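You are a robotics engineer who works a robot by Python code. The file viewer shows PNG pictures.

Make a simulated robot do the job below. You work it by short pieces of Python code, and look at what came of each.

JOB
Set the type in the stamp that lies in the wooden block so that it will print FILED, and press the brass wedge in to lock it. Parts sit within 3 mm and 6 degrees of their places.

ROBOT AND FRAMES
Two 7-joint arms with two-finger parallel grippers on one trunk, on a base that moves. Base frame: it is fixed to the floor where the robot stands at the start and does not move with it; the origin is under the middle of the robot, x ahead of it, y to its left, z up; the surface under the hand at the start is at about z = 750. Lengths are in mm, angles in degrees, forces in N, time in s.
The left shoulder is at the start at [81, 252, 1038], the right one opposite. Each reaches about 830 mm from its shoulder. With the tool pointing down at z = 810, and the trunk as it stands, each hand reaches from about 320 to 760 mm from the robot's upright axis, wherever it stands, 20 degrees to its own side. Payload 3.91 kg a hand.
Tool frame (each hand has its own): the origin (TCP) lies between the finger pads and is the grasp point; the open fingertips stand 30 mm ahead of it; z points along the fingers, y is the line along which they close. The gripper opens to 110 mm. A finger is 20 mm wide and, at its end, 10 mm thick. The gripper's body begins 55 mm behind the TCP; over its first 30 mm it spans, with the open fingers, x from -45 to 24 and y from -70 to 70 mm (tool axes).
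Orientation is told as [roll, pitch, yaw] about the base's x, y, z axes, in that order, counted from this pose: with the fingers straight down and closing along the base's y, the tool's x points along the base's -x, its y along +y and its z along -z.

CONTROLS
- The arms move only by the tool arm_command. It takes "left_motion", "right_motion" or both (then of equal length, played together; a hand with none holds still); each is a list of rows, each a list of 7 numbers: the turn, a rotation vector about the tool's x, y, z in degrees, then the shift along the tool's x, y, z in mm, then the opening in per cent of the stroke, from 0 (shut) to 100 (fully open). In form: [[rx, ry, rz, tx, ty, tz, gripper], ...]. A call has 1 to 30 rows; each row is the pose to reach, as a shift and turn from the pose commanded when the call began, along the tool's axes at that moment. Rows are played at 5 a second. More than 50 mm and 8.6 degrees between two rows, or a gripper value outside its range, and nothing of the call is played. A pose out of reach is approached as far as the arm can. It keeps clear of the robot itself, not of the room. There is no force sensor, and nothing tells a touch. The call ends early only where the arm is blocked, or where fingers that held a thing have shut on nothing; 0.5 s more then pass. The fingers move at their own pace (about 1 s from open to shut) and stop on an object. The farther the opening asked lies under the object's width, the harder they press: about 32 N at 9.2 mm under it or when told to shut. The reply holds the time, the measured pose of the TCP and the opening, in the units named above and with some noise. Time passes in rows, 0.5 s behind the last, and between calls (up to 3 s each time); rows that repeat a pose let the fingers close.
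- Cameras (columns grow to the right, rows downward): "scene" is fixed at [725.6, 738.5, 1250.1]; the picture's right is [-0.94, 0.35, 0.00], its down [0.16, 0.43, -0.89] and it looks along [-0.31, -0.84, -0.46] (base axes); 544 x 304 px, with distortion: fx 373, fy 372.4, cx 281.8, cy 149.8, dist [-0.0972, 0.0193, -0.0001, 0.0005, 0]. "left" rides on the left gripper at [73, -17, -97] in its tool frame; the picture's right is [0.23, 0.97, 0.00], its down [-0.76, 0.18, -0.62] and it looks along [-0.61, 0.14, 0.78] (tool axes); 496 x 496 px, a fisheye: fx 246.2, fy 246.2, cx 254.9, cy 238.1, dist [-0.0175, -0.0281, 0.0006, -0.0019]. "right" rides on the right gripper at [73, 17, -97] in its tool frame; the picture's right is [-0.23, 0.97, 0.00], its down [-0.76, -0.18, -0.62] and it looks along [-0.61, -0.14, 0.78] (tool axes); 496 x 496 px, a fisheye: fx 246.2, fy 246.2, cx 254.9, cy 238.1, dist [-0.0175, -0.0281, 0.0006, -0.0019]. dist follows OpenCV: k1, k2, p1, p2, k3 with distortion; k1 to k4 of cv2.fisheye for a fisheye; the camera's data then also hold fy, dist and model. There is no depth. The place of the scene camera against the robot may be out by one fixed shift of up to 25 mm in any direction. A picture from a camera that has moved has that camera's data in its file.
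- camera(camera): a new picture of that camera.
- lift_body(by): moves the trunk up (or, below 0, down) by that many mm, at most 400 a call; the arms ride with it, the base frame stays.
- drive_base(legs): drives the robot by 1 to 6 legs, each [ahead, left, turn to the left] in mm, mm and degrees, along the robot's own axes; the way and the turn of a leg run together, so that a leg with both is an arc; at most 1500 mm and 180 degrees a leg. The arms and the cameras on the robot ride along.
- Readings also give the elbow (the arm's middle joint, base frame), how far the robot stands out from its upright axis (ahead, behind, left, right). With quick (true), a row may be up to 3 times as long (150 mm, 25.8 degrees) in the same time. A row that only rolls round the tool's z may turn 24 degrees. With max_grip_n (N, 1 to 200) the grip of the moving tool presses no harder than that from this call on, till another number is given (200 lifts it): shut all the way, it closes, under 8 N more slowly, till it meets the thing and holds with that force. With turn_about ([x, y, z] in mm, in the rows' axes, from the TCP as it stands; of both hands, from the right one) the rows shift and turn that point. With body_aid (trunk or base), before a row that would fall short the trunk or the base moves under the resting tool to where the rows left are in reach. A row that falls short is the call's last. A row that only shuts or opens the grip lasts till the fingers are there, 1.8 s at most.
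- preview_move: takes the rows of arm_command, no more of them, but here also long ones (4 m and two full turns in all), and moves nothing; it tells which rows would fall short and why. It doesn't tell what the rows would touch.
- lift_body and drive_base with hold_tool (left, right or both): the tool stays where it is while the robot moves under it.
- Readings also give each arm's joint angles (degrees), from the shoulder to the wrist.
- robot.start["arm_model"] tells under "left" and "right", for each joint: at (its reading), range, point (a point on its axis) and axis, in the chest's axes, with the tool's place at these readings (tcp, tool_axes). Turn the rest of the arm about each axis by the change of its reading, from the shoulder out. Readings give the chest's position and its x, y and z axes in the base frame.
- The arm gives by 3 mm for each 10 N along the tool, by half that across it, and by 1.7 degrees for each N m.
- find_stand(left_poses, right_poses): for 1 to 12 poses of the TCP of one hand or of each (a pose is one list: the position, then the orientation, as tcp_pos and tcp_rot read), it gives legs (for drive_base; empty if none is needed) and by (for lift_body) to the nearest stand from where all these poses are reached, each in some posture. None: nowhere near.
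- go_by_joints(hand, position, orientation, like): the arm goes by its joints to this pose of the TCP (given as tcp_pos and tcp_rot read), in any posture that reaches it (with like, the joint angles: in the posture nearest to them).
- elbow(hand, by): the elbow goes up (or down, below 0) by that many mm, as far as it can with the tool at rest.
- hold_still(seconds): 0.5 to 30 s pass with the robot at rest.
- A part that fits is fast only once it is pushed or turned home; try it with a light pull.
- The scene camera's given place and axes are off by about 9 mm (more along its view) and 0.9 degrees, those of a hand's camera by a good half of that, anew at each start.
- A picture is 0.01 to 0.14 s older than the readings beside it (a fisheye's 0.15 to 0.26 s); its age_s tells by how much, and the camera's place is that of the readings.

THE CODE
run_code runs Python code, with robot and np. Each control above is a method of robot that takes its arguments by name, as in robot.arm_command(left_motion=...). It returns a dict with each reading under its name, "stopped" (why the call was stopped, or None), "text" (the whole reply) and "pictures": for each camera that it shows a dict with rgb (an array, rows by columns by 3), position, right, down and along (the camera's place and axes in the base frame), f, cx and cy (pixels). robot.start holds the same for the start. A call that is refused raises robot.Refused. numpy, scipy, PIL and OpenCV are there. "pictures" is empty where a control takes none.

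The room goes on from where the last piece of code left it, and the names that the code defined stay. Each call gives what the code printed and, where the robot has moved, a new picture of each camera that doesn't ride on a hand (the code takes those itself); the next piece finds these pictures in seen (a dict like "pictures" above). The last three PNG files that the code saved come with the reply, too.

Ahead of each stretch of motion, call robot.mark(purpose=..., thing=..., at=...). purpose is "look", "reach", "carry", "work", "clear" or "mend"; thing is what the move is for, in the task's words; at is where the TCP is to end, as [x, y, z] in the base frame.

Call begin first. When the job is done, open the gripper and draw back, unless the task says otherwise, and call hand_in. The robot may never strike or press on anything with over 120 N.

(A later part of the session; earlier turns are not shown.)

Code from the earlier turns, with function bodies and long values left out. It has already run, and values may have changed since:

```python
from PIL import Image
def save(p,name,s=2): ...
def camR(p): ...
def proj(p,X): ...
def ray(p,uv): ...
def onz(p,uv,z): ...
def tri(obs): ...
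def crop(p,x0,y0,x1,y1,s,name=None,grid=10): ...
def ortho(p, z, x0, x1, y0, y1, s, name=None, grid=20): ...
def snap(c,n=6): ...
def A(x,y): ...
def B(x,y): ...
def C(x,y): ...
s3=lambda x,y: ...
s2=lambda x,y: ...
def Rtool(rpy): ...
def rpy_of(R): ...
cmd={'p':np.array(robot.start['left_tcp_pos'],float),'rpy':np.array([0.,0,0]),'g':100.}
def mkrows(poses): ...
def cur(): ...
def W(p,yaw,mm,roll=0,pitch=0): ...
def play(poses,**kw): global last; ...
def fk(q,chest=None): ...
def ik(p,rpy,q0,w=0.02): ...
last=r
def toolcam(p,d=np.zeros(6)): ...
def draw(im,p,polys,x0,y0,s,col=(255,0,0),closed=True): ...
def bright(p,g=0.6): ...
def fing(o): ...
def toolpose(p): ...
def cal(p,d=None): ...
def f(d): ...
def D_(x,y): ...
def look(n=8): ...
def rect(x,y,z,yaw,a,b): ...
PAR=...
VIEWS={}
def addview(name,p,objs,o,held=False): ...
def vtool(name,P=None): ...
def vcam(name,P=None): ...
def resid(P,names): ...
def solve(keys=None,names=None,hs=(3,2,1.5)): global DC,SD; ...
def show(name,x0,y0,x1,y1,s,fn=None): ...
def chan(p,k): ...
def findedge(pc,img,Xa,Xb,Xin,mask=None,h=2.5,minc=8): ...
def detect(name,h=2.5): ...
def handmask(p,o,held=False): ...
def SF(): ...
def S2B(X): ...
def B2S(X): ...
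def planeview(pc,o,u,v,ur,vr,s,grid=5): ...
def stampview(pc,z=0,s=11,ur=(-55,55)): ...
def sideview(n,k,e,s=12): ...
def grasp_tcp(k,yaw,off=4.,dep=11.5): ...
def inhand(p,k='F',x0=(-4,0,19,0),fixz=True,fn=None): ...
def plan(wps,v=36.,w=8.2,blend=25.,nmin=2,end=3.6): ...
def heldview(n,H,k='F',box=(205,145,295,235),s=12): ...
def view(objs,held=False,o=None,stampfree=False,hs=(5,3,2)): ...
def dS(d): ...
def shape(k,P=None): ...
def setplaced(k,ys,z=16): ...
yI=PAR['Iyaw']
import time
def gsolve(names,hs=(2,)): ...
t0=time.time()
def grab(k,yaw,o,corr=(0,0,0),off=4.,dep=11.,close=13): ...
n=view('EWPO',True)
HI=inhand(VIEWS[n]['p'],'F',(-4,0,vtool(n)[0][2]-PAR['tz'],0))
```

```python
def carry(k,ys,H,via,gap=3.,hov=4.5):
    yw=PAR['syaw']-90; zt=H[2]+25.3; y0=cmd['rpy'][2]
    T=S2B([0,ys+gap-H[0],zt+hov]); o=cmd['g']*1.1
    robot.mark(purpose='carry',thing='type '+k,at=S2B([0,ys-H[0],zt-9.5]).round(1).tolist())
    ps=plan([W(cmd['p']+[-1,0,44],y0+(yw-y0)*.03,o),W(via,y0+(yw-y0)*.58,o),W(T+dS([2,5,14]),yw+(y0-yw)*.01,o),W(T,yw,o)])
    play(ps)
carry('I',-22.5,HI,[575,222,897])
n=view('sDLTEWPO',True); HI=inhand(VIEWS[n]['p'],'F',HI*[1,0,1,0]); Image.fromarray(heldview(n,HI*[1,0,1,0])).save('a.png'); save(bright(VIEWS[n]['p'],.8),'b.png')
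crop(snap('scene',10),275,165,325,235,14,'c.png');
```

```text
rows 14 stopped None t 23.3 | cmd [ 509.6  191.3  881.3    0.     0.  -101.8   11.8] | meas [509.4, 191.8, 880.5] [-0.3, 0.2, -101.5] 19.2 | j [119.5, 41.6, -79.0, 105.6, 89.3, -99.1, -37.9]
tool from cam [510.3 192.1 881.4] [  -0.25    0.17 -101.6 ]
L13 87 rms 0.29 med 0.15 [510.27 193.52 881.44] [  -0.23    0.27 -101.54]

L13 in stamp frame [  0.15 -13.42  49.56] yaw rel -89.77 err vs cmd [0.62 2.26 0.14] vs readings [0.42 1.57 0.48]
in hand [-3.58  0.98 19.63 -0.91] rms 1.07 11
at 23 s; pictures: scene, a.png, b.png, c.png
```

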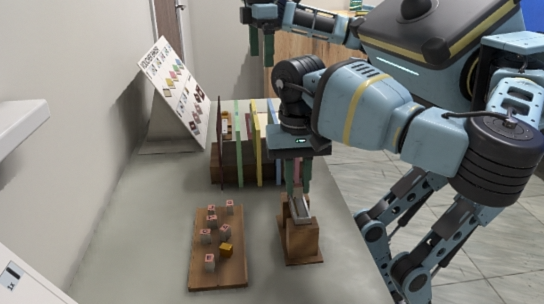

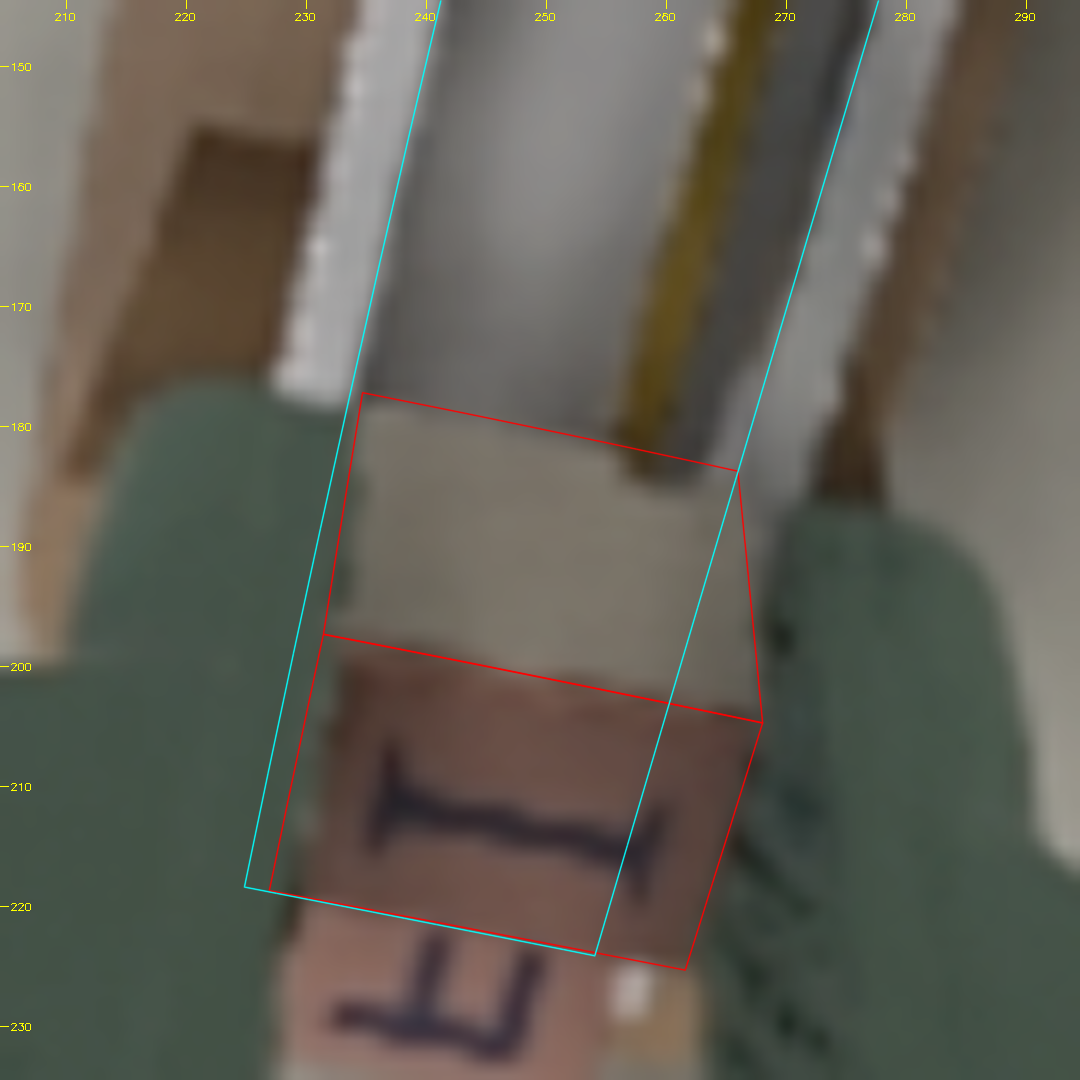

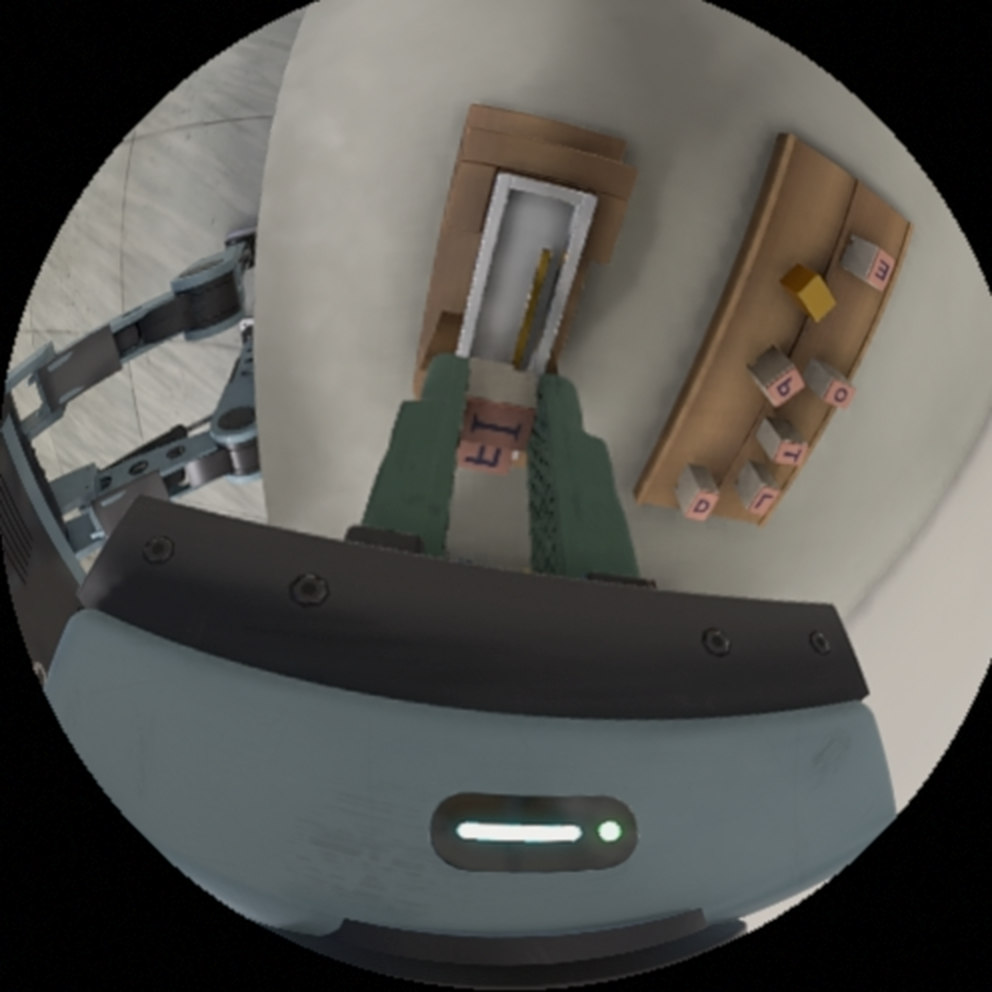

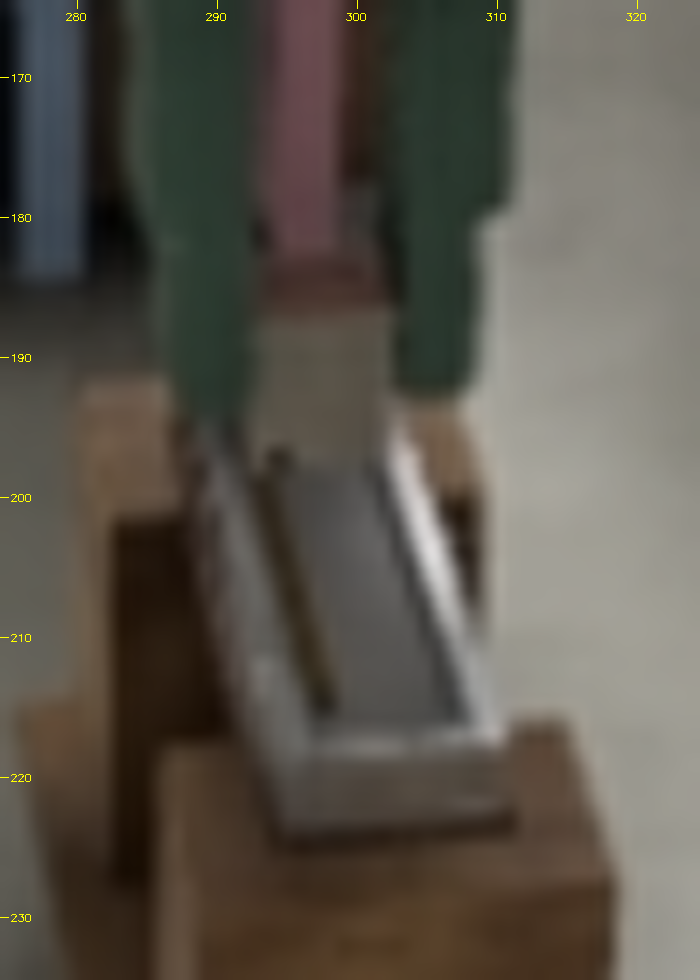

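```python
yw=cmd['rpy'][2]
play(plan([W(cmd['p']+dS([-.15,0,-12.8]),yw,13)],v=9,end=2.5))
n=view('sDLTEWPO',True); HI=inhand(VIEWS[n]['p'],'F',HI*[1,0,1,0])
def placedview(n,H,ks,box=(205,160,295,260),s=11,k='F'):
    im=heldview(n,H*np.array([1,0,1,0]),k,box,s); draw(im,vcam(n),[shape(k+'p') for k in ks],box[0],box[1],s,(0,255,0)); Image.fromarray(im).save('a.png')
setplaced('F',-36.6); placedview(n,HI,'F')
```

```text
rows 4 stopped None t 24.4 | cmd [ 509.5  191.3  868.5    0.     0.  -101.8   11.8] | meas [509.0, 192.1, 868.5] [0.2, 0.1, -101.6] 19.2 | j [118.1, 41.8, -79.5, 106.0, 87.7, -97.7, -37.9]
tool from cam [510.1 192.9 869.1] [   0.16    0.13 -101.6 ]
L14 85 rms 0.22 med 0.19 [510.19 192.39 866.71] [  -0.14    0.18 -101.56]

L14 in stamp frame [  0.3  -14.55  34.84] yaw rel -89.79 err vs cmd [ 0.69  1.09 -1.79] vs readings [ 0.65 -0.11 -2.08]
in hand [-3.79  0.99 19.63  0.35] rms 0.8 14
at 24 s; pictures: scene, a.png
```

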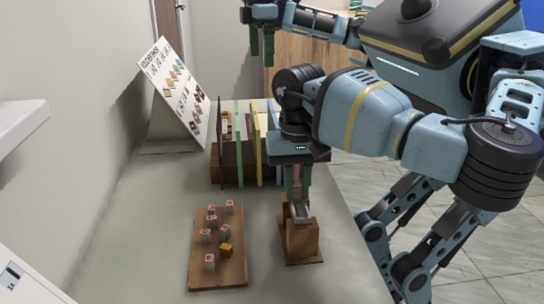

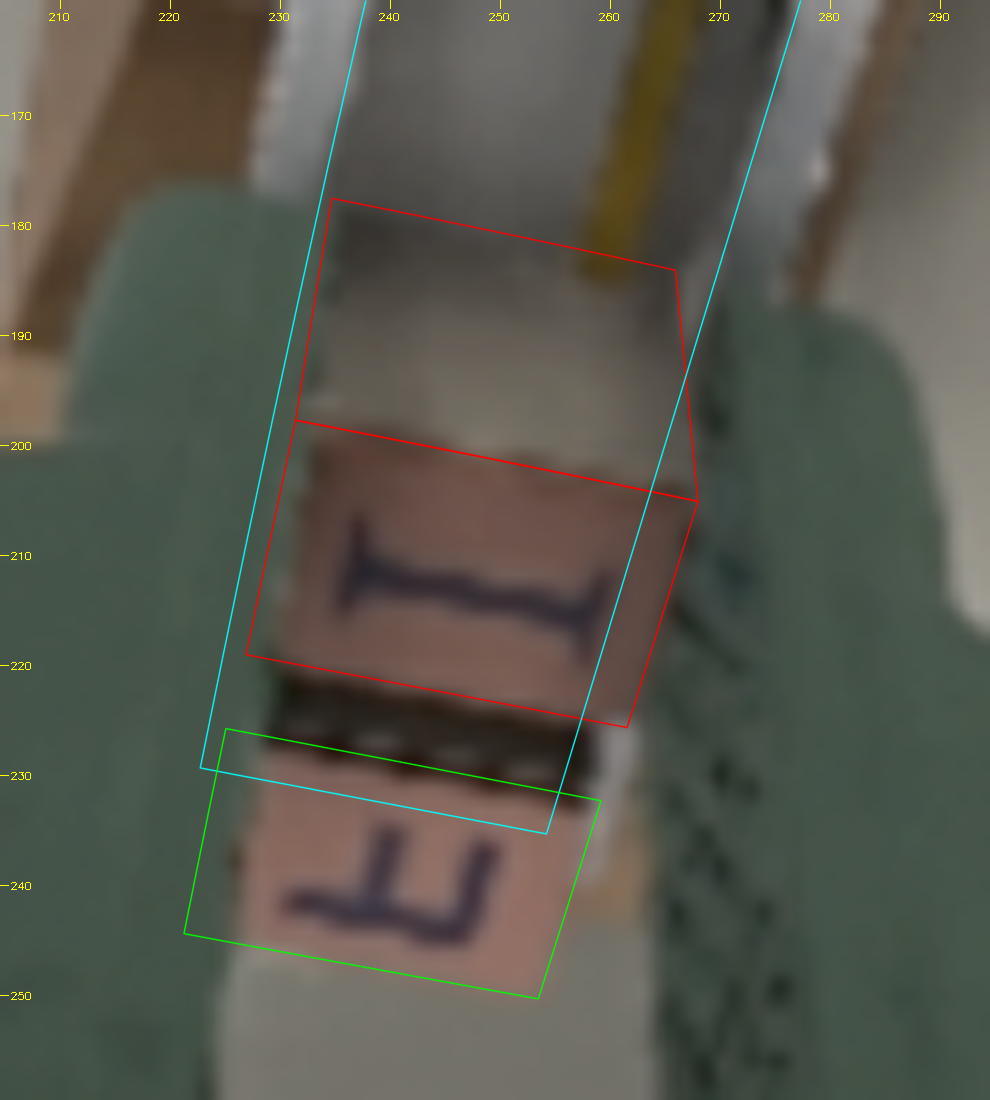

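```python
p0=cmd['p'].copy()
play([W(p0+dS([-.1,-3,0]),yw,13),W(p0+dS([-.1,-4.6,-.3]),yw,13)])
n=view('sDLTEWPO',True); HI=inhand(VIEWS[n]['p'],'F',HI*[1,0,1,0]); setplaced('F',-36.9); placedview(n,HI,'F')
```

```text
rows 2 stopped None t 25.2 | cmd [ 508.5  186.8  868.2    0.     0.  -101.8   11.8] | meas [508.9, 186.4, 868.3] [0.2, 0.1, -101.6] 19.2 | j [118.1, 41.2, -79.5, 106.3, 87.7, -97.8, -37.0]
tool from cam [509.3 186.6 868. ] [ 1.8000e-01  8.0000e-02 -1.0161e+02]
L15 86 rms 0.2 med 0.13 [508.76 188.39 867.24] [ 7.0000e-02  1.6000e-01 -1.0152e+02]

L15 in stamp frame [ -0.28 -18.75  35.36] yaw rel -89.75 err vs cmd [ 0.3   1.58 -0.96] vs readings [-0.32  1.89 -0.89]
in hand [-3.62  0.98 19.63 -0.88] rms 0.71 10
at 25 s; pictures: scene, a.png
```

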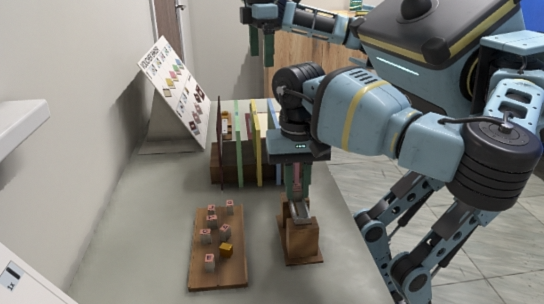

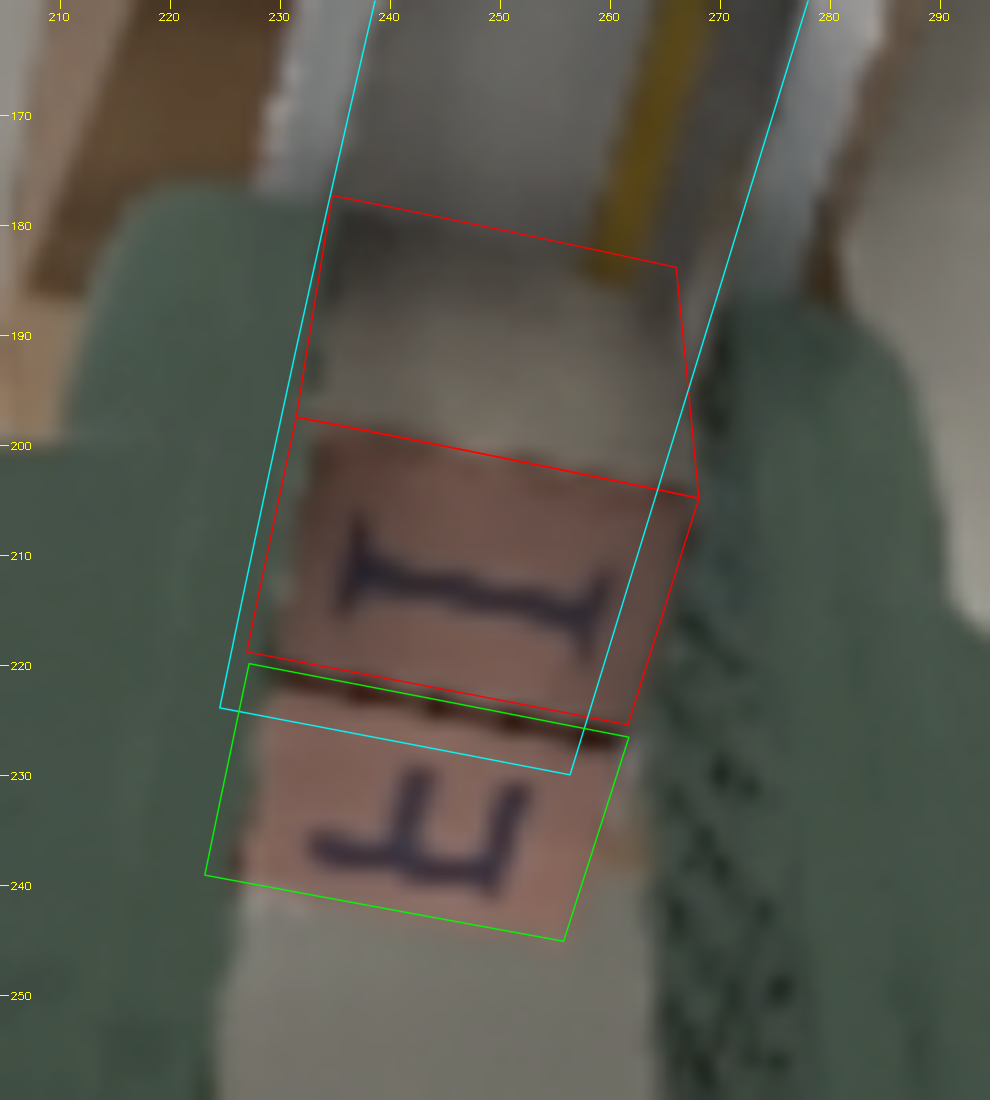

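```python
def release(k,o):
    p0=cmd['p'].copy(); robot.mark(purpose='clear',thing=k,at=(p0+[0,0,34]).round(1).tolist())
    play([W(p0,cmd['rpy'][2],o)])
def toplan(k,yaw,via,o,off=4.,dep=11.,hov=20):
    y0=cmd['rpy'][2]; g=grasp_tcp(k,yaw,off,dep)
    return plan([W(cmd['p']+[0,0,34],y0,o),W(via,y0+(yaw-y0)*.6,o),W(g+[0,0,hov+18],yaw+(y0-yaw)*.01,o),W(g+[0,0,hov],yaw,o)],blend=15),g
yL=PAR['Lyaw']-180
ps,g=toplan('L',yL,[600,135,890],26)
pv=robot.preview_move(left_motion=mkrows(ps))['text']; print(pv)
if 'every row' in pv:
    release('type I',26)
    n=view('sDLTEWPO',True); setplaced('I',-22.8); placedview(n,HI,'FI')
    ps,g=toplan('L',yL,[600,135,890],26)
    robot.mark(purpose='reach',thing='type L',at=g.round(1).tolist()); play(ps)
    n=view('LDTPOEW'); show(n,80,100,340,300,5,'b.png'); print(g)
```

```text
every row is in reach
rows 1 stopped None t 25.8 | cmd [ 508.5  186.8  868.2    0.     0.  -101.8   23.6] | meas [508.9, 186.4, 868.3] [0.2, 0.1, -101.6] 26.1 | j [118.1, 41.2, -79.5, 106.3, 87.7, -97.7, -37.0]
tool from cam [509.2 186.7 867.9] [ 1.7000e-01  5.0000e-02 -1.0162e+02]
L16 87 rms 0.21 med 0.19 [508.4  187.57 867.29] [ 5.0000e-02  9.0000e-02 -1.0161e+02]

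L16 in stamp frame [ -0.47 -19.64  35.42] yaw rel -89.84 err vs cmd [-0.06  0.75 -0.9 ] vs readings [-0.66  1.03 -0.8 ]
rows 15 stopped None t 29.3 | cmd [ 667.7   95.3  821.     0.     0.  -193.5   23.6] | meas [668.2, 95.4, 821.8] [0.0, -0.3, 166.6] 26.1 | j [118.4, 7.7, -83.2, 47.6, 82.2, -91.1, -154.0]
tool from cam [671.   95.  822.2] [-5.0000e-02 -1.4000e-01  1.6661e+02]
L17 62 rms 0.28 med 0.24 [670.9   94.55 820.59] [ 8.0000e-02 -1.3000e-01  1.6643e+02]

L17 in stamp frame [177.6  -77.54 -11.28] yaw rel 178.2 err vs cmd [ 3.22 -0.79 -0.41] vs readings [ 1.3  -0.66 -1.4 ]
[667.68559431  95.34440855 801.002635  ]
at 29 s; pictures: scene, a.png, b.png
```

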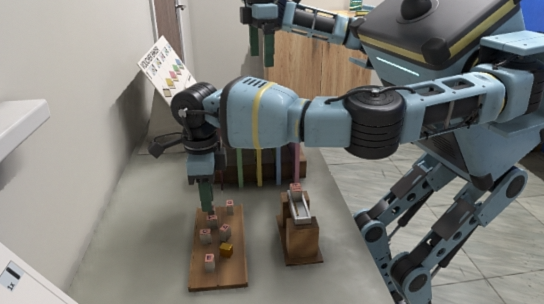

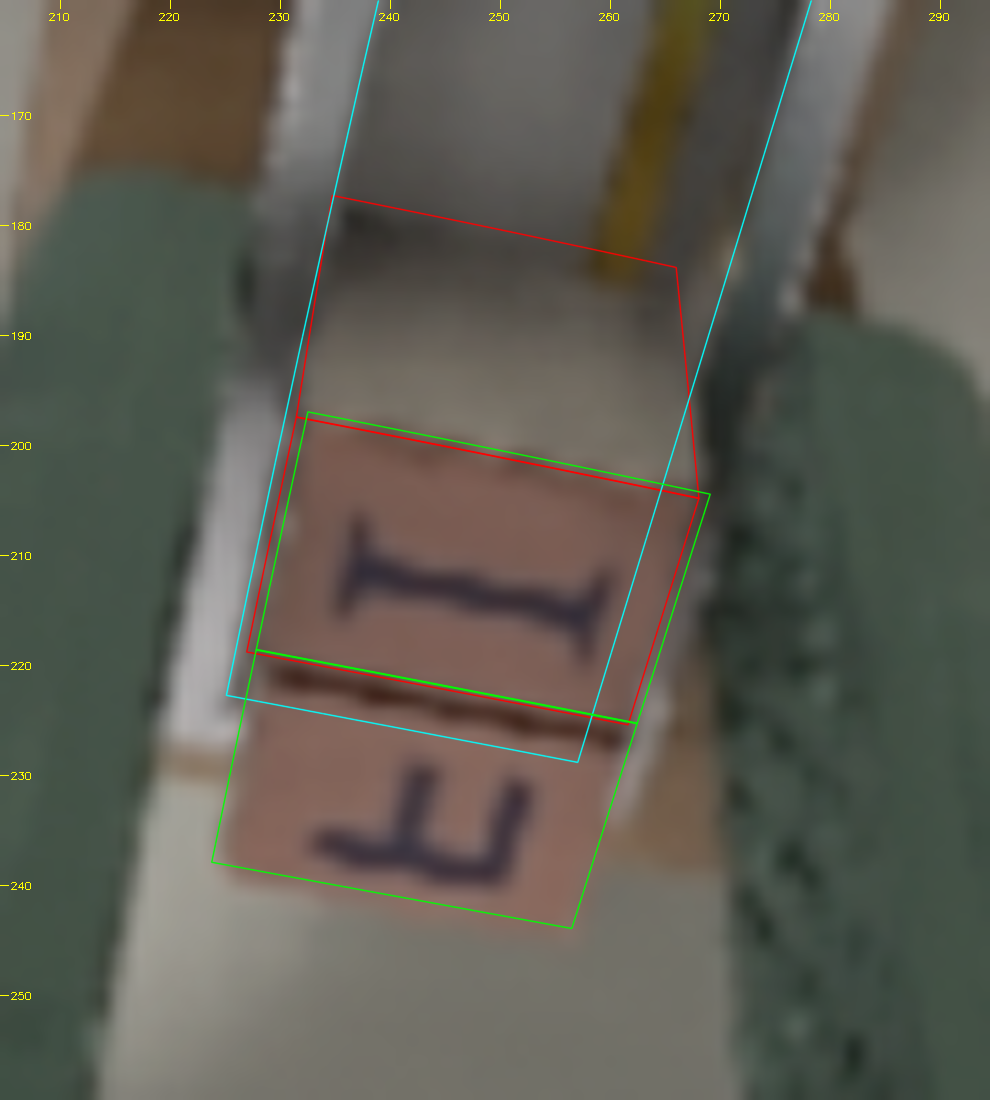

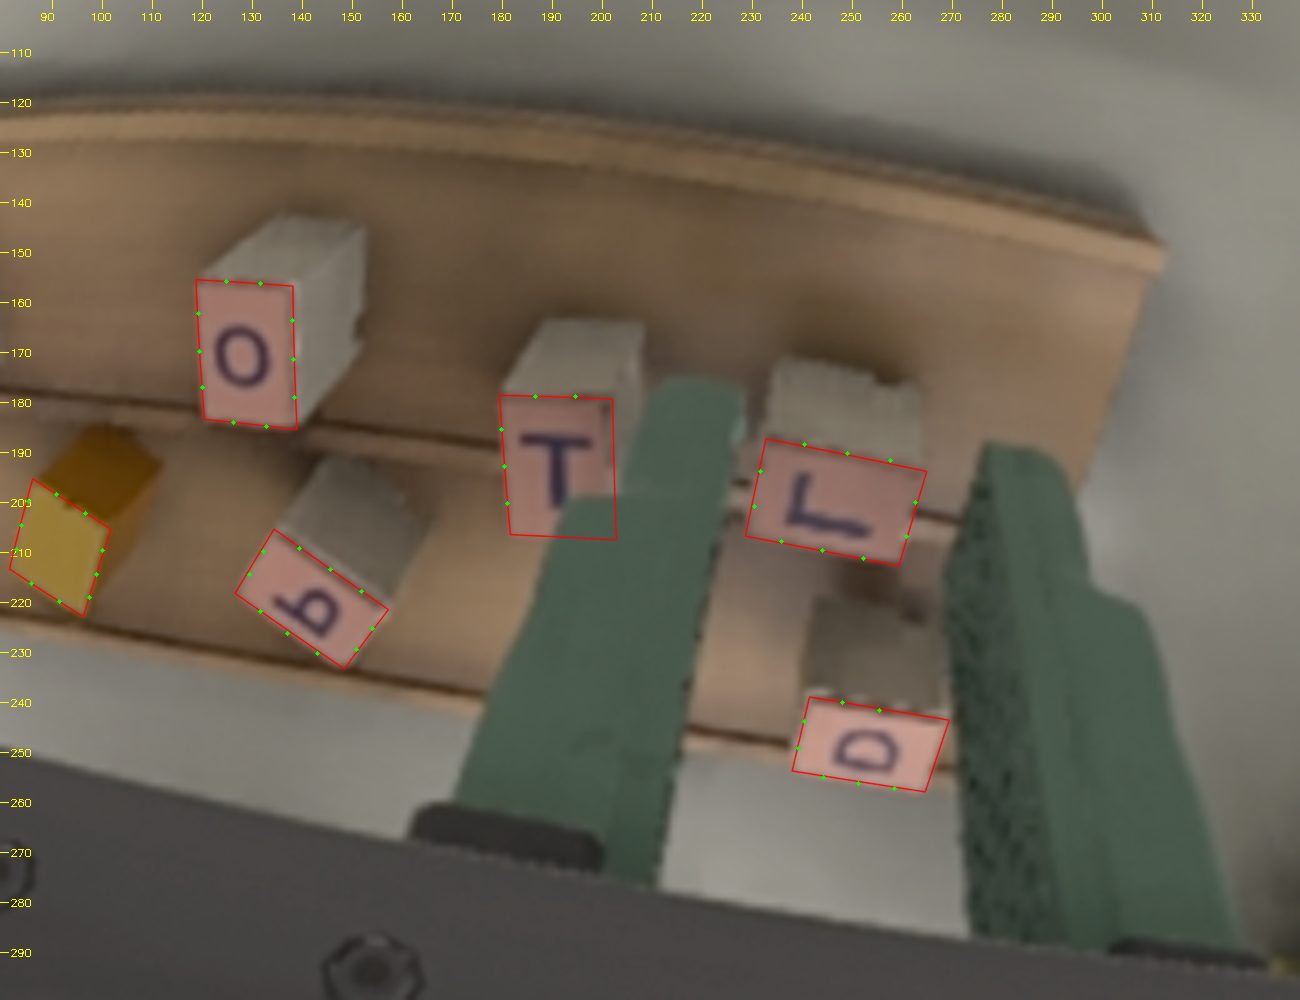

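```python
gsolve(['L0','L1','L2','L3','L5','L8','L11','L13','L17'])
yL=PAR['Lyaw']-180; g=grasp_tcp('L',yL,4,11); print(g)
play(plan([W(g+[-1.2,0.1,0],yL,26)],v=14,end=2.8))
n=view('LDTPOEW'); t,R=vtool(n); print('L in tool',R.T@(shape('L').mean(0)-t)); show(n,130,130,330,290,6,'b.png');
```

```text
L0 54 rms 0.15 med 0.09 [ 454.2   366.01 1044.47] [0.09 0.03 0.07]
L1 115 rms 0.19 med 0.12 [535.23 199.07 944.78] [ 0.    0.13 -7.92]
L2 68 rms 0.23 med 0.12 [625.43 126.66 841.79] [-0.11  0.25 -6.05]
L3 41 rms 0.27 med 0.11 [627.94 130.94 802.42] [-0.12  0.21 -6.  ]
L5 101 rms 0.18 med 0.1 [506.07 175.78 885.61] [ 5.0000e-02  1.0000e-02 -1.0166e+02]
L8 99 rms 0.19 med 0.11 [505.68 174.77 867.91] [-3.0000e-02  1.1000e-01 -1.0173e+02]
L11 42 rms 0.4 med 0.21 [658.66 259.75 824.06] [  0.05   0.05 -21.79]
L13 87 rms 0.27 med 0.15 [509.86 193.19 881.59] [  -0.23    0.21 -101.56]
L17 62 rms 0.25 med 0.17 [669.78  94.95 821.18] [ 6.000e-02 -1.700e-01  1.665e+02]
ta 14.10(0.06), tb 19.83(0.08), tz 783.46(0.66), sa 29.04(0.09), sb 96.21(0.29), fo 0.58(0.17), fw 9.74(0.15), fz 29.97(0.49), wz 778.37(0.67), wa 15.97(0.15), wb 19.94(0.16), d0 -4.82(0.25), d1 3.86(0.20), d2 2.01(0.64), d3 -0.25(0.05), d4 0.20(0.06), d5 -0.33(0.08), Dx 623.42(0.24), Dy 92.52(0.24), Dyaw -12.58(1.03), Ex 692.69(0.28), Ey 243.91(0.28), Eyaw -14.04(0.94), Fx 631.16(0.22), Fy 128.49(0.22), Fyaw -5.39(0.97), Ix 661.81(0.25), Iy 259.89(0.26), Iyaw -21.79(0.83), Lx 663.25(0.26), Ly 96.63(0.26), Lyaw -13.43(1.14), Ox 687.89(0.26), Oy 170.62(0.24), Oyaw 78.55(0.92), Px 649.97(0.22), Py 170.87(0.22), Pyaw -44.08(0.95), Tx 668.82(0.25), Ty 130.80(0.23), Tyaw 85.03(0.85), Wx 658.11(0.24), Wy 218.15(0.23), Wyaw 51.79(0.78), sx 512.46(0.19), sy 206.71(0.22), sz 833.06(0.70), syaw -11.73(0.12)
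L0 vs readings [-0.3 -0.  -0.2] vs cmd 
L1 vs readings [ 0.   0.2 -1.1] vs cmd 
L2 vs readings [-0.6  0.6  0.4] vs cmd [-0.6 -1.3 -0.2]
L3 vs readings [ 0.3 -0.3 -0.1] vs cmd [0.1 0.7 0.6]
L5 vs readings [-0.3 -0.6  0.5] vs cmd [-0.  -0.6  1.1]
L8 vs readings [-0.4 -0.6 -1. ] vs cmd [0.1 0.9 0.8]
L11 vs readings [ 1.  -0.3  1.7] vs cmd [-0.5 -1.4  2.3]
L13 vs readings [0.  1.2 0.6] vs cmd [0.2 1.9 0.3]
L17 vs readings [ 0.2 -0.3 -0.8] vs cmd [ 2.1 -0.4  0.2]
[667.14084398  95.70073369 802.457843  ]
rows 4 stopped None t 30.3 | cmd [ 665.9   95.8  802.5    0.     0.  -193.4   23.6] | meas [667.0, 94.5, 801.8] [0.0, -0.2, 166.6] 26.1 | j [117.7, 8.2, -85.9, 48.3, 83.5, -88.6, -153.5]
tool from cam [668.3  93.9 803.9] [ 2.0000e-02 -3.0000e-02  1.6663e+02]
L18 59 rms 0.3 med 0.21 [667.87  96.48 803.19] [-5.0000e-02 -8.0000e-02  1.6654e+02]

L18 in stamp frame [174.58 -76.32 -29.87] yaw rel 178.27 err vs cmd [1.93 0.68 0.73] vs readings [0.2  2.27 0.31]
L in tool [-4.50083839  0.94810082 19.7360754 ]
at 30 s; pictures: scene, b.png
```

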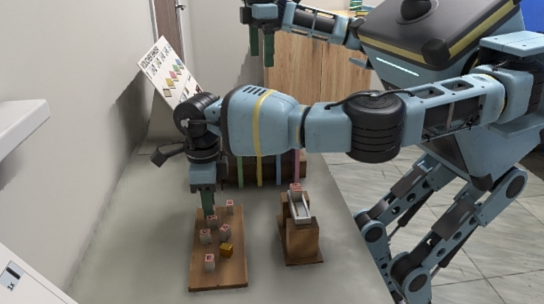

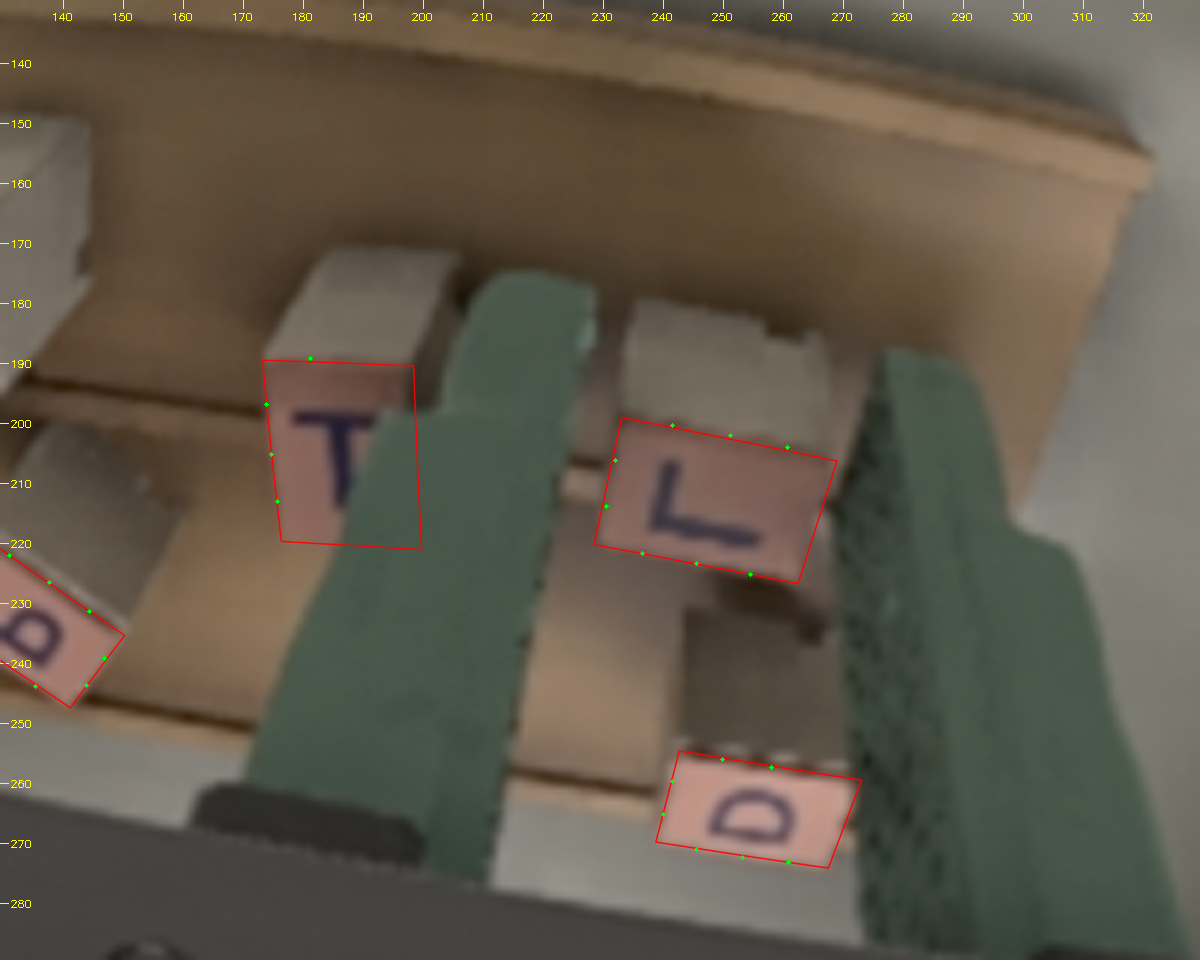

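```python
play([W(cmd['p'],yL,13)])
n=view('DTPOEW',True); HL=inhand(VIEWS[n]['p'],'F',(-4.3,0,vtool(n)[0][2]-PAR['tz'],0)); Image.fromarray(heldview(n,HL*[1,0,1,0])).save('b.png')
assert 17<last['left_opening']<21 and abs(HL[0]+4.3)<1.5
carry('L',-8.9,HL,[590,170,897])
n=view('sDTEWPO',True); HL=inhand(VIEWS[n]['p'],'F',HL*[1,0,1,0]); setplaced('F',-37.2); setplaced('I',-23.1); placedview(n,HL,'FI')
```

```text
rows 1 stopped None t 30.9 | cmd [ 665.9   95.8  802.5    0.     0.  -193.4   11.8] | meas [667.0, 94.9, 801.9] [0.0, -0.2, 166.6] 19.0 | j [117.7, 8.3, -85.8, 48.3, 83.4, -88.6, -153.5]
tool from cam [668.4  94.3 804. ] [ 1.0000e-02 -3.0000e-02  1.6665e+02]
L19 50 rms 0.29 med 0.2 [668.17  96.23 802.67] [-2.0000e-02 -6.0000e-02  1.6658e+02]

L19 in stamp frame [174.93 -76.51 -30.39] yaw rel 178.31 err vs cmd [2.23 0.42 0.21] vs readings [ 0.48  1.62 -0.3 ]
in hand [-4.59  0.59 19.21  0.23] rms 0.58 14
rows 15 stopped None t 34.3 | cmd [ 512.2  205.4  882.1    0.     0.  -101.7   11.8] | meas [511.6, 203.4, 883.2] [0.1, 0.0, -101.7] 19.0 | j [119.6, 43.2, -78.9, 105.7, 89.3, -98.9, -39.6]
tool from cam [512.6 204.9 882.2] [   0.14    0.15 -101.75]
L20 73 rms 0.2 med 0.1 [511.64 204.53 882.39] [ 4.0000e-02  4.0000e-02 -1.0179e+02]

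L20 in stamp frame [-0.35 -2.3  49.33] yaw rel -90.05 err vs cmd [-0.54 -0.9   0.31] vs readings [-0.47  0.36 -0.29]
in hand [-4.67  0.9  19.22 -2.18] rms 1.38 13
at 34 s; pictures: scene, b.png, a.png
```

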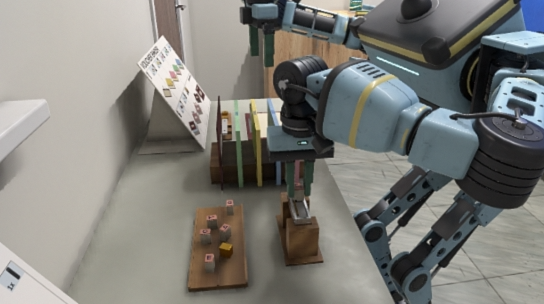

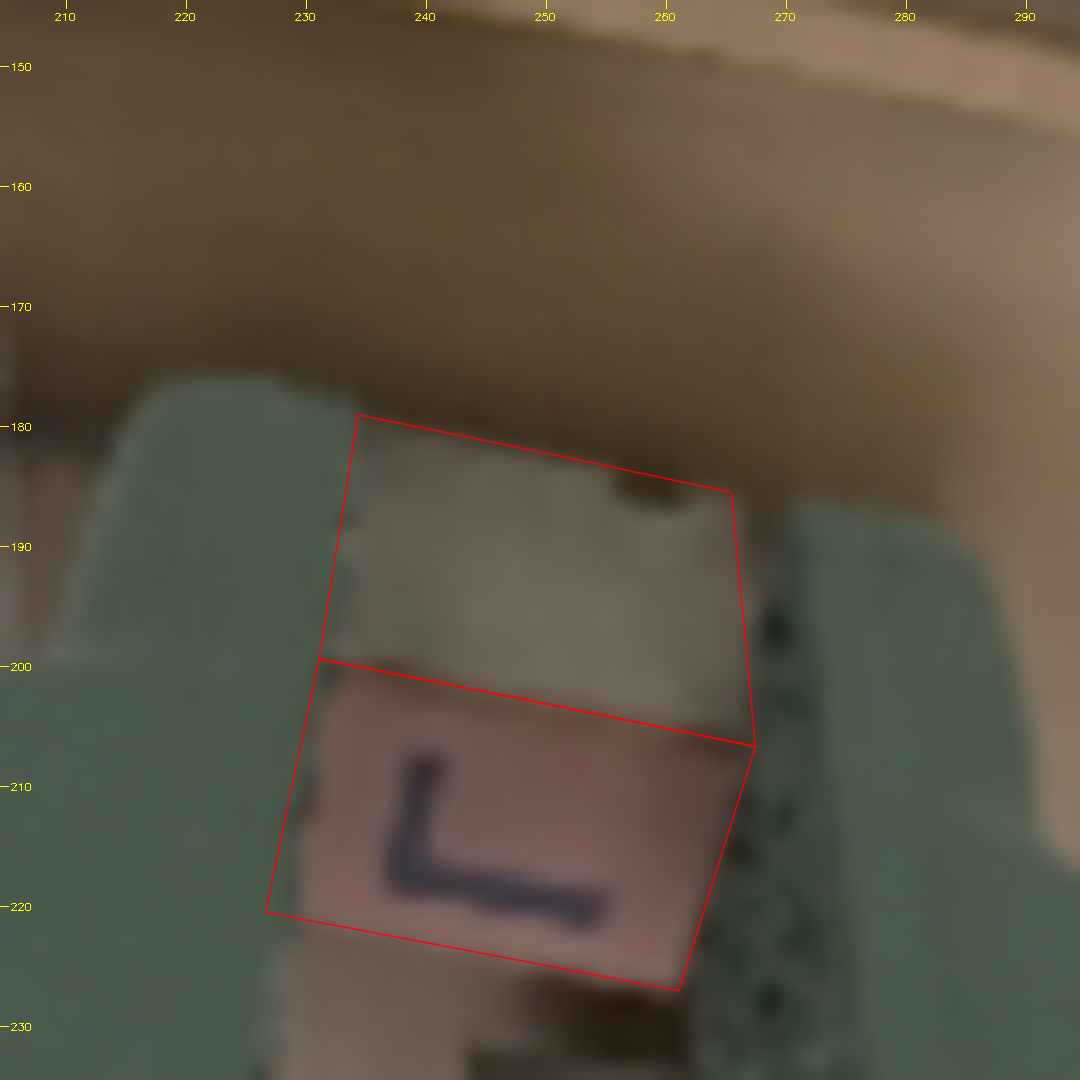

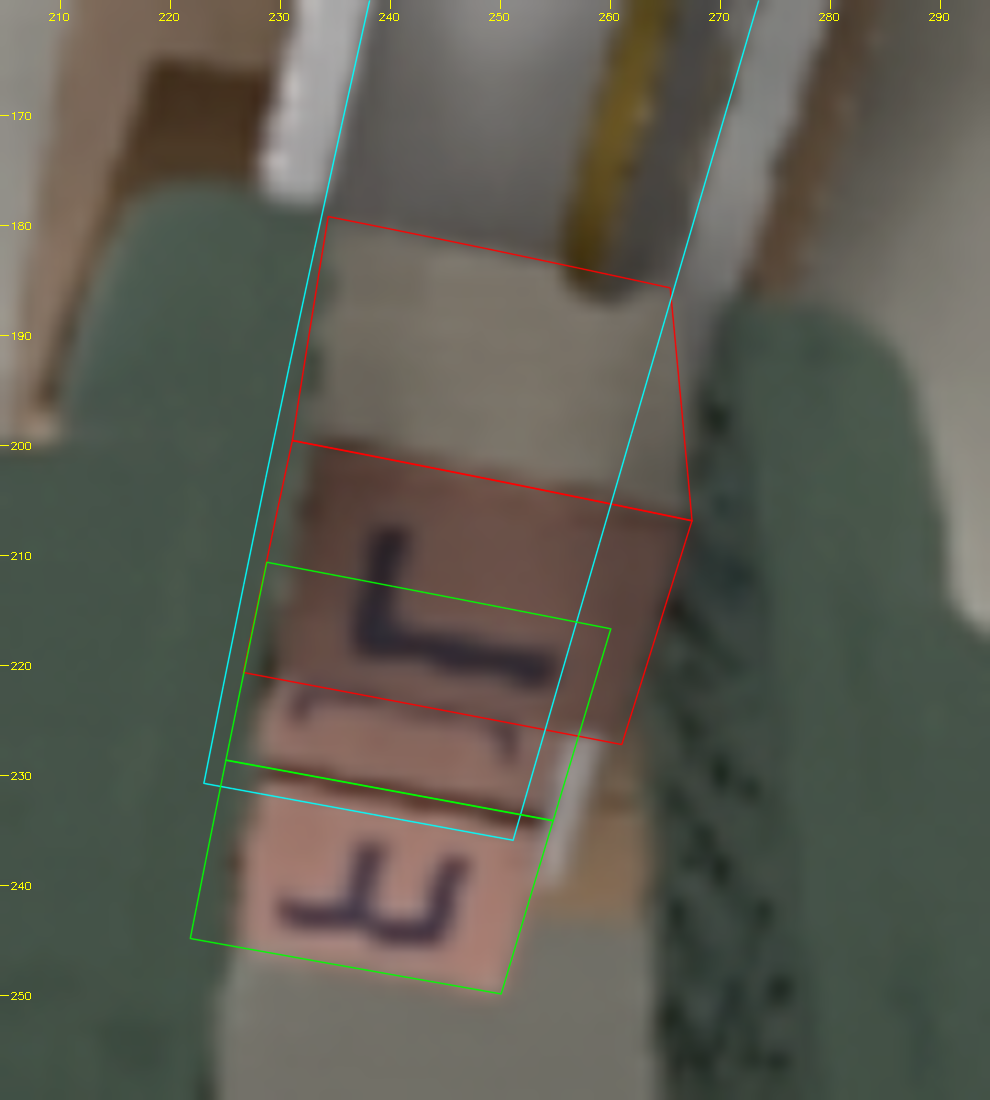

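```python
yw=cmd['rpy'][2]
play(plan([W(cmd['p']+dS([.2,0,-12.9]),yw,13)],v=9,end=2.5))
n=view('sDTEWPO',True); HL=inhand(VIEWS[n]['p'],'F',HL*[1,0,1,0]); placedview(n,HL,'FI',(205,160,295,275),10)
```

```text
rows 4 stopped None t 35.4 | cmd [ 512.4  205.4  869.2    0.     0.  -101.7   11.8] | meas [512.8, 206.1, 869.7] [0.0, 0.0, -101.7] 19.0 | j [118.2, 43.5, -79.4, 105.7, 88.0, -97.7, -40.0]
tool from cam [513.  206.3 870.4] [ 5.0000e-02  9.0000e-02 -1.0172e+02]
L21 73 rms 0.21 med 0.13 [512.35 206.36 869.7 ] [   0.     -0.   -101.78]

L21 in stamp frame [-0.04 -0.36 36.64] yaw rel -90.05 err vs cmd [-0.04  0.98  0.52] vs readings [-0.57  0.17 -0.35]
in hand [-4.66  0.9  19.22  0.89] rms 0.76 14
at 35 s; pictures: scene, a.png
```

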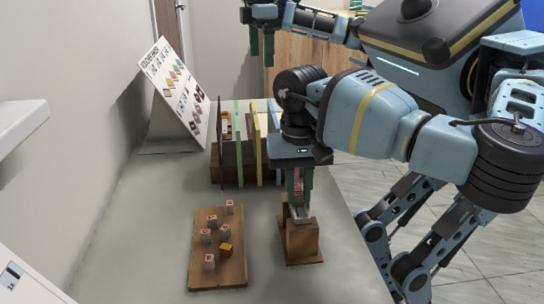

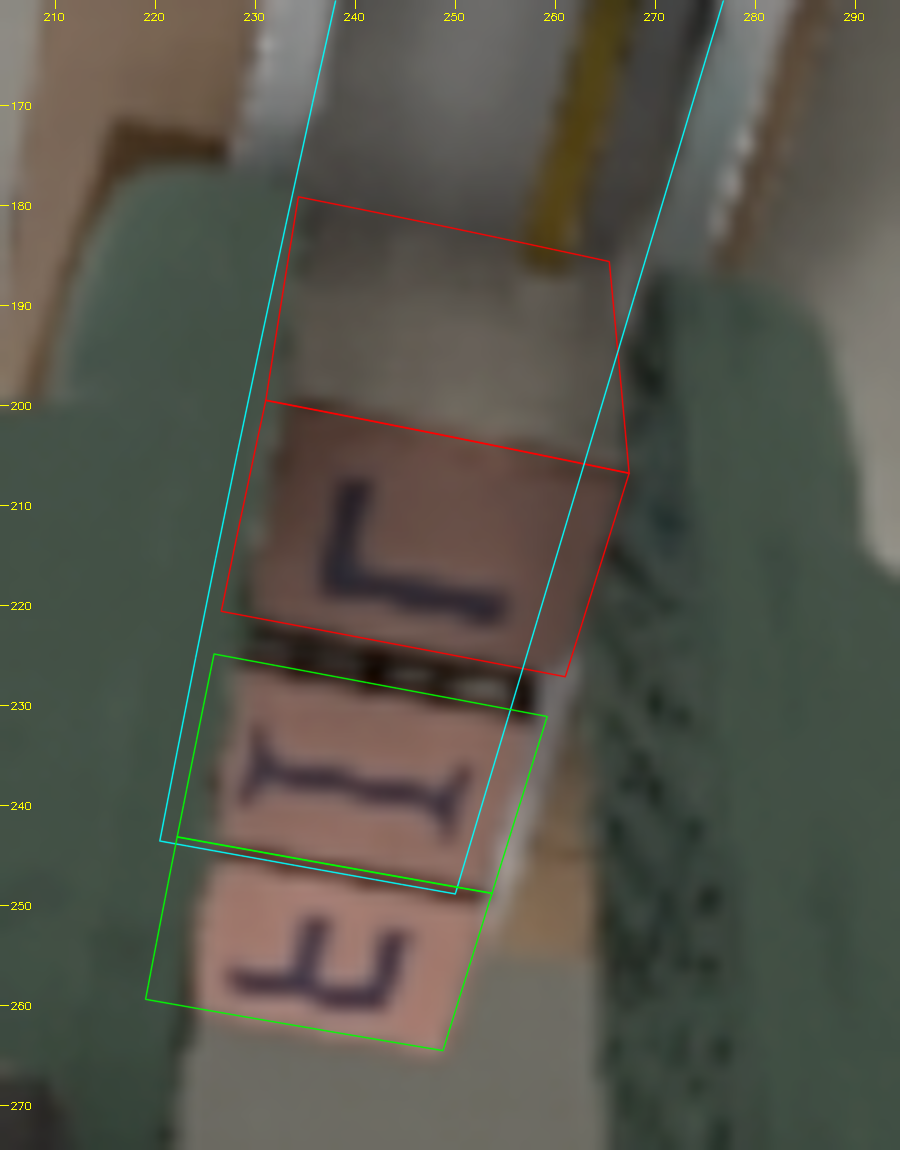

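```python
p0=cmd['p'].copy()
play([W(p0+dS([0,-2.6,-.5]),yw,13),W(p0+dS([0,-3.7,-1.3]),yw,13)])
n=view('sDTEWPO',True); HL=inhand(VIEWS[n]['p'],'F',HL*[1,0,1,0]); placedview(n,HL,'FI',(205,160,295,275),10)
```

```text
rows 2 stopped None t 36.0 | cmd [ 511.6  201.8  867.9    0.     0.  -101.7   11.8] | meas [511.7, 201.1, 868.0] [0.0, 0.0, -101.7] 19.0 | j [118.1, 42.8, -79.4, 105.6, 87.9, -97.8, -39.5]
tool from cam [513.8 202.  869.6] [-4.0000e-02  1.9000e-01 -1.0185e+02]
L22 75 rms 0.23 med 0.2 [511.98 202.91 868.29] [-8.0000e-02  1.0000e-01 -1.0175e+02]

L22 in stamp frame [ 0.31 -3.82 35.22] yaw rel -90.02 err vs cmd [0.35 1.15 0.41] vs readings [-0.79  1.38 -0.54]
in hand [-4.36  0.89 19.22  0.09] rms 0.67 10
at 36 s; pictures: scene, a.png
```

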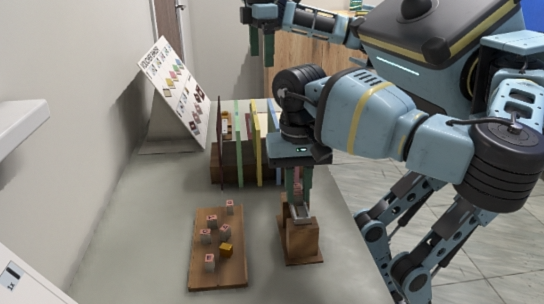

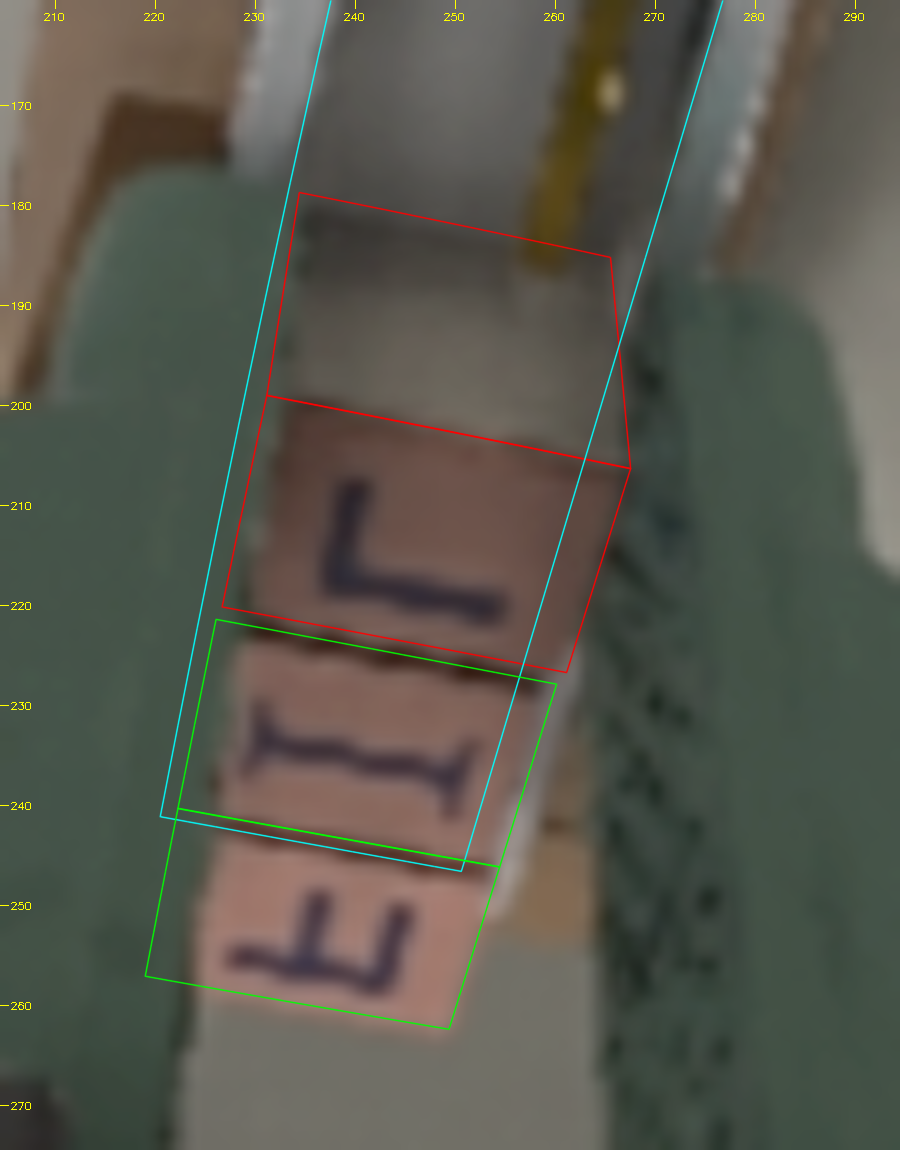

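```python
release('type L',27)
n=view('sDTEWPO',True); setplaced('L',-9.0); placedview(n,HL,'FIL',(205,160,295,275),10)
yE=PAR['Eyaw']; ps,g=toplan('E',yE,[610,226,890],27)
robot.mark(purpose='reach',thing='type E',at=g.round(1).tolist()); play(ps)
n=view('EWPOT'); show(n,80,100,340,300,5,'b.png'); t,R=vtool(n); print(g,'E in tool',R.T@(shape('E').mean(0)-t))
```

```text
rows 1 stopped None t 36.6 | cmd [ 511.6  201.8  867.9    0.     0.  -101.7   24.5] | meas [513.4, 199.6, 868.1] [-0.2, 0.1, -101.7] 27.1 | j [118.1, 42.7, -79.4, 105.4, 87.9, -97.8, -39.6]
tool from cam [514.4 199.9 868.9] [-1.5000e-01  7.0000e-02 -1.0172e+02]
L23 75 rms 0.23 med 0.2 [512.95 200.93 868.34] [-2.0000e-01  8.0000e-02 -1.0176e+02]

L23 in stamp frame [ 1.66 -5.56 35.28] yaw rel -90.03 err vs cmd [ 1.31 -0.83  0.46] vs readings [-0.94  1.17 -0.14]
rows 15 stopped None t 39.9 | cmd [688.8 244.9 822.5   0.    0.  -14.   24.5] | meas [691.4, 245.9, 821.8] [0.2, 0.0, -13.9] 27.1 | j [117.8, 21.9, -80.9, 47.5, 81.1, -91.3, 11.2]
tool from cam [691.4 244.9 821.4] [  0.22   0.02 -13.99]
L24 48 rms 0.39 med 0.26 [690.25 246.16 822.79] [  0.15   0.02 -14.07]

L24 in stamp frame [166.06  74.79 -10.28] yaw rel -2.33 err vs cmd [1.44 1.28 0.33] vs readings [-1.17  0.76  1.16]
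[688.80872241 244.88013894 802.457843  ] E in tool [-2.92776214 -1.69599642 39.32417253]
at 40 s; pictures: scene, a.png, b.png
```

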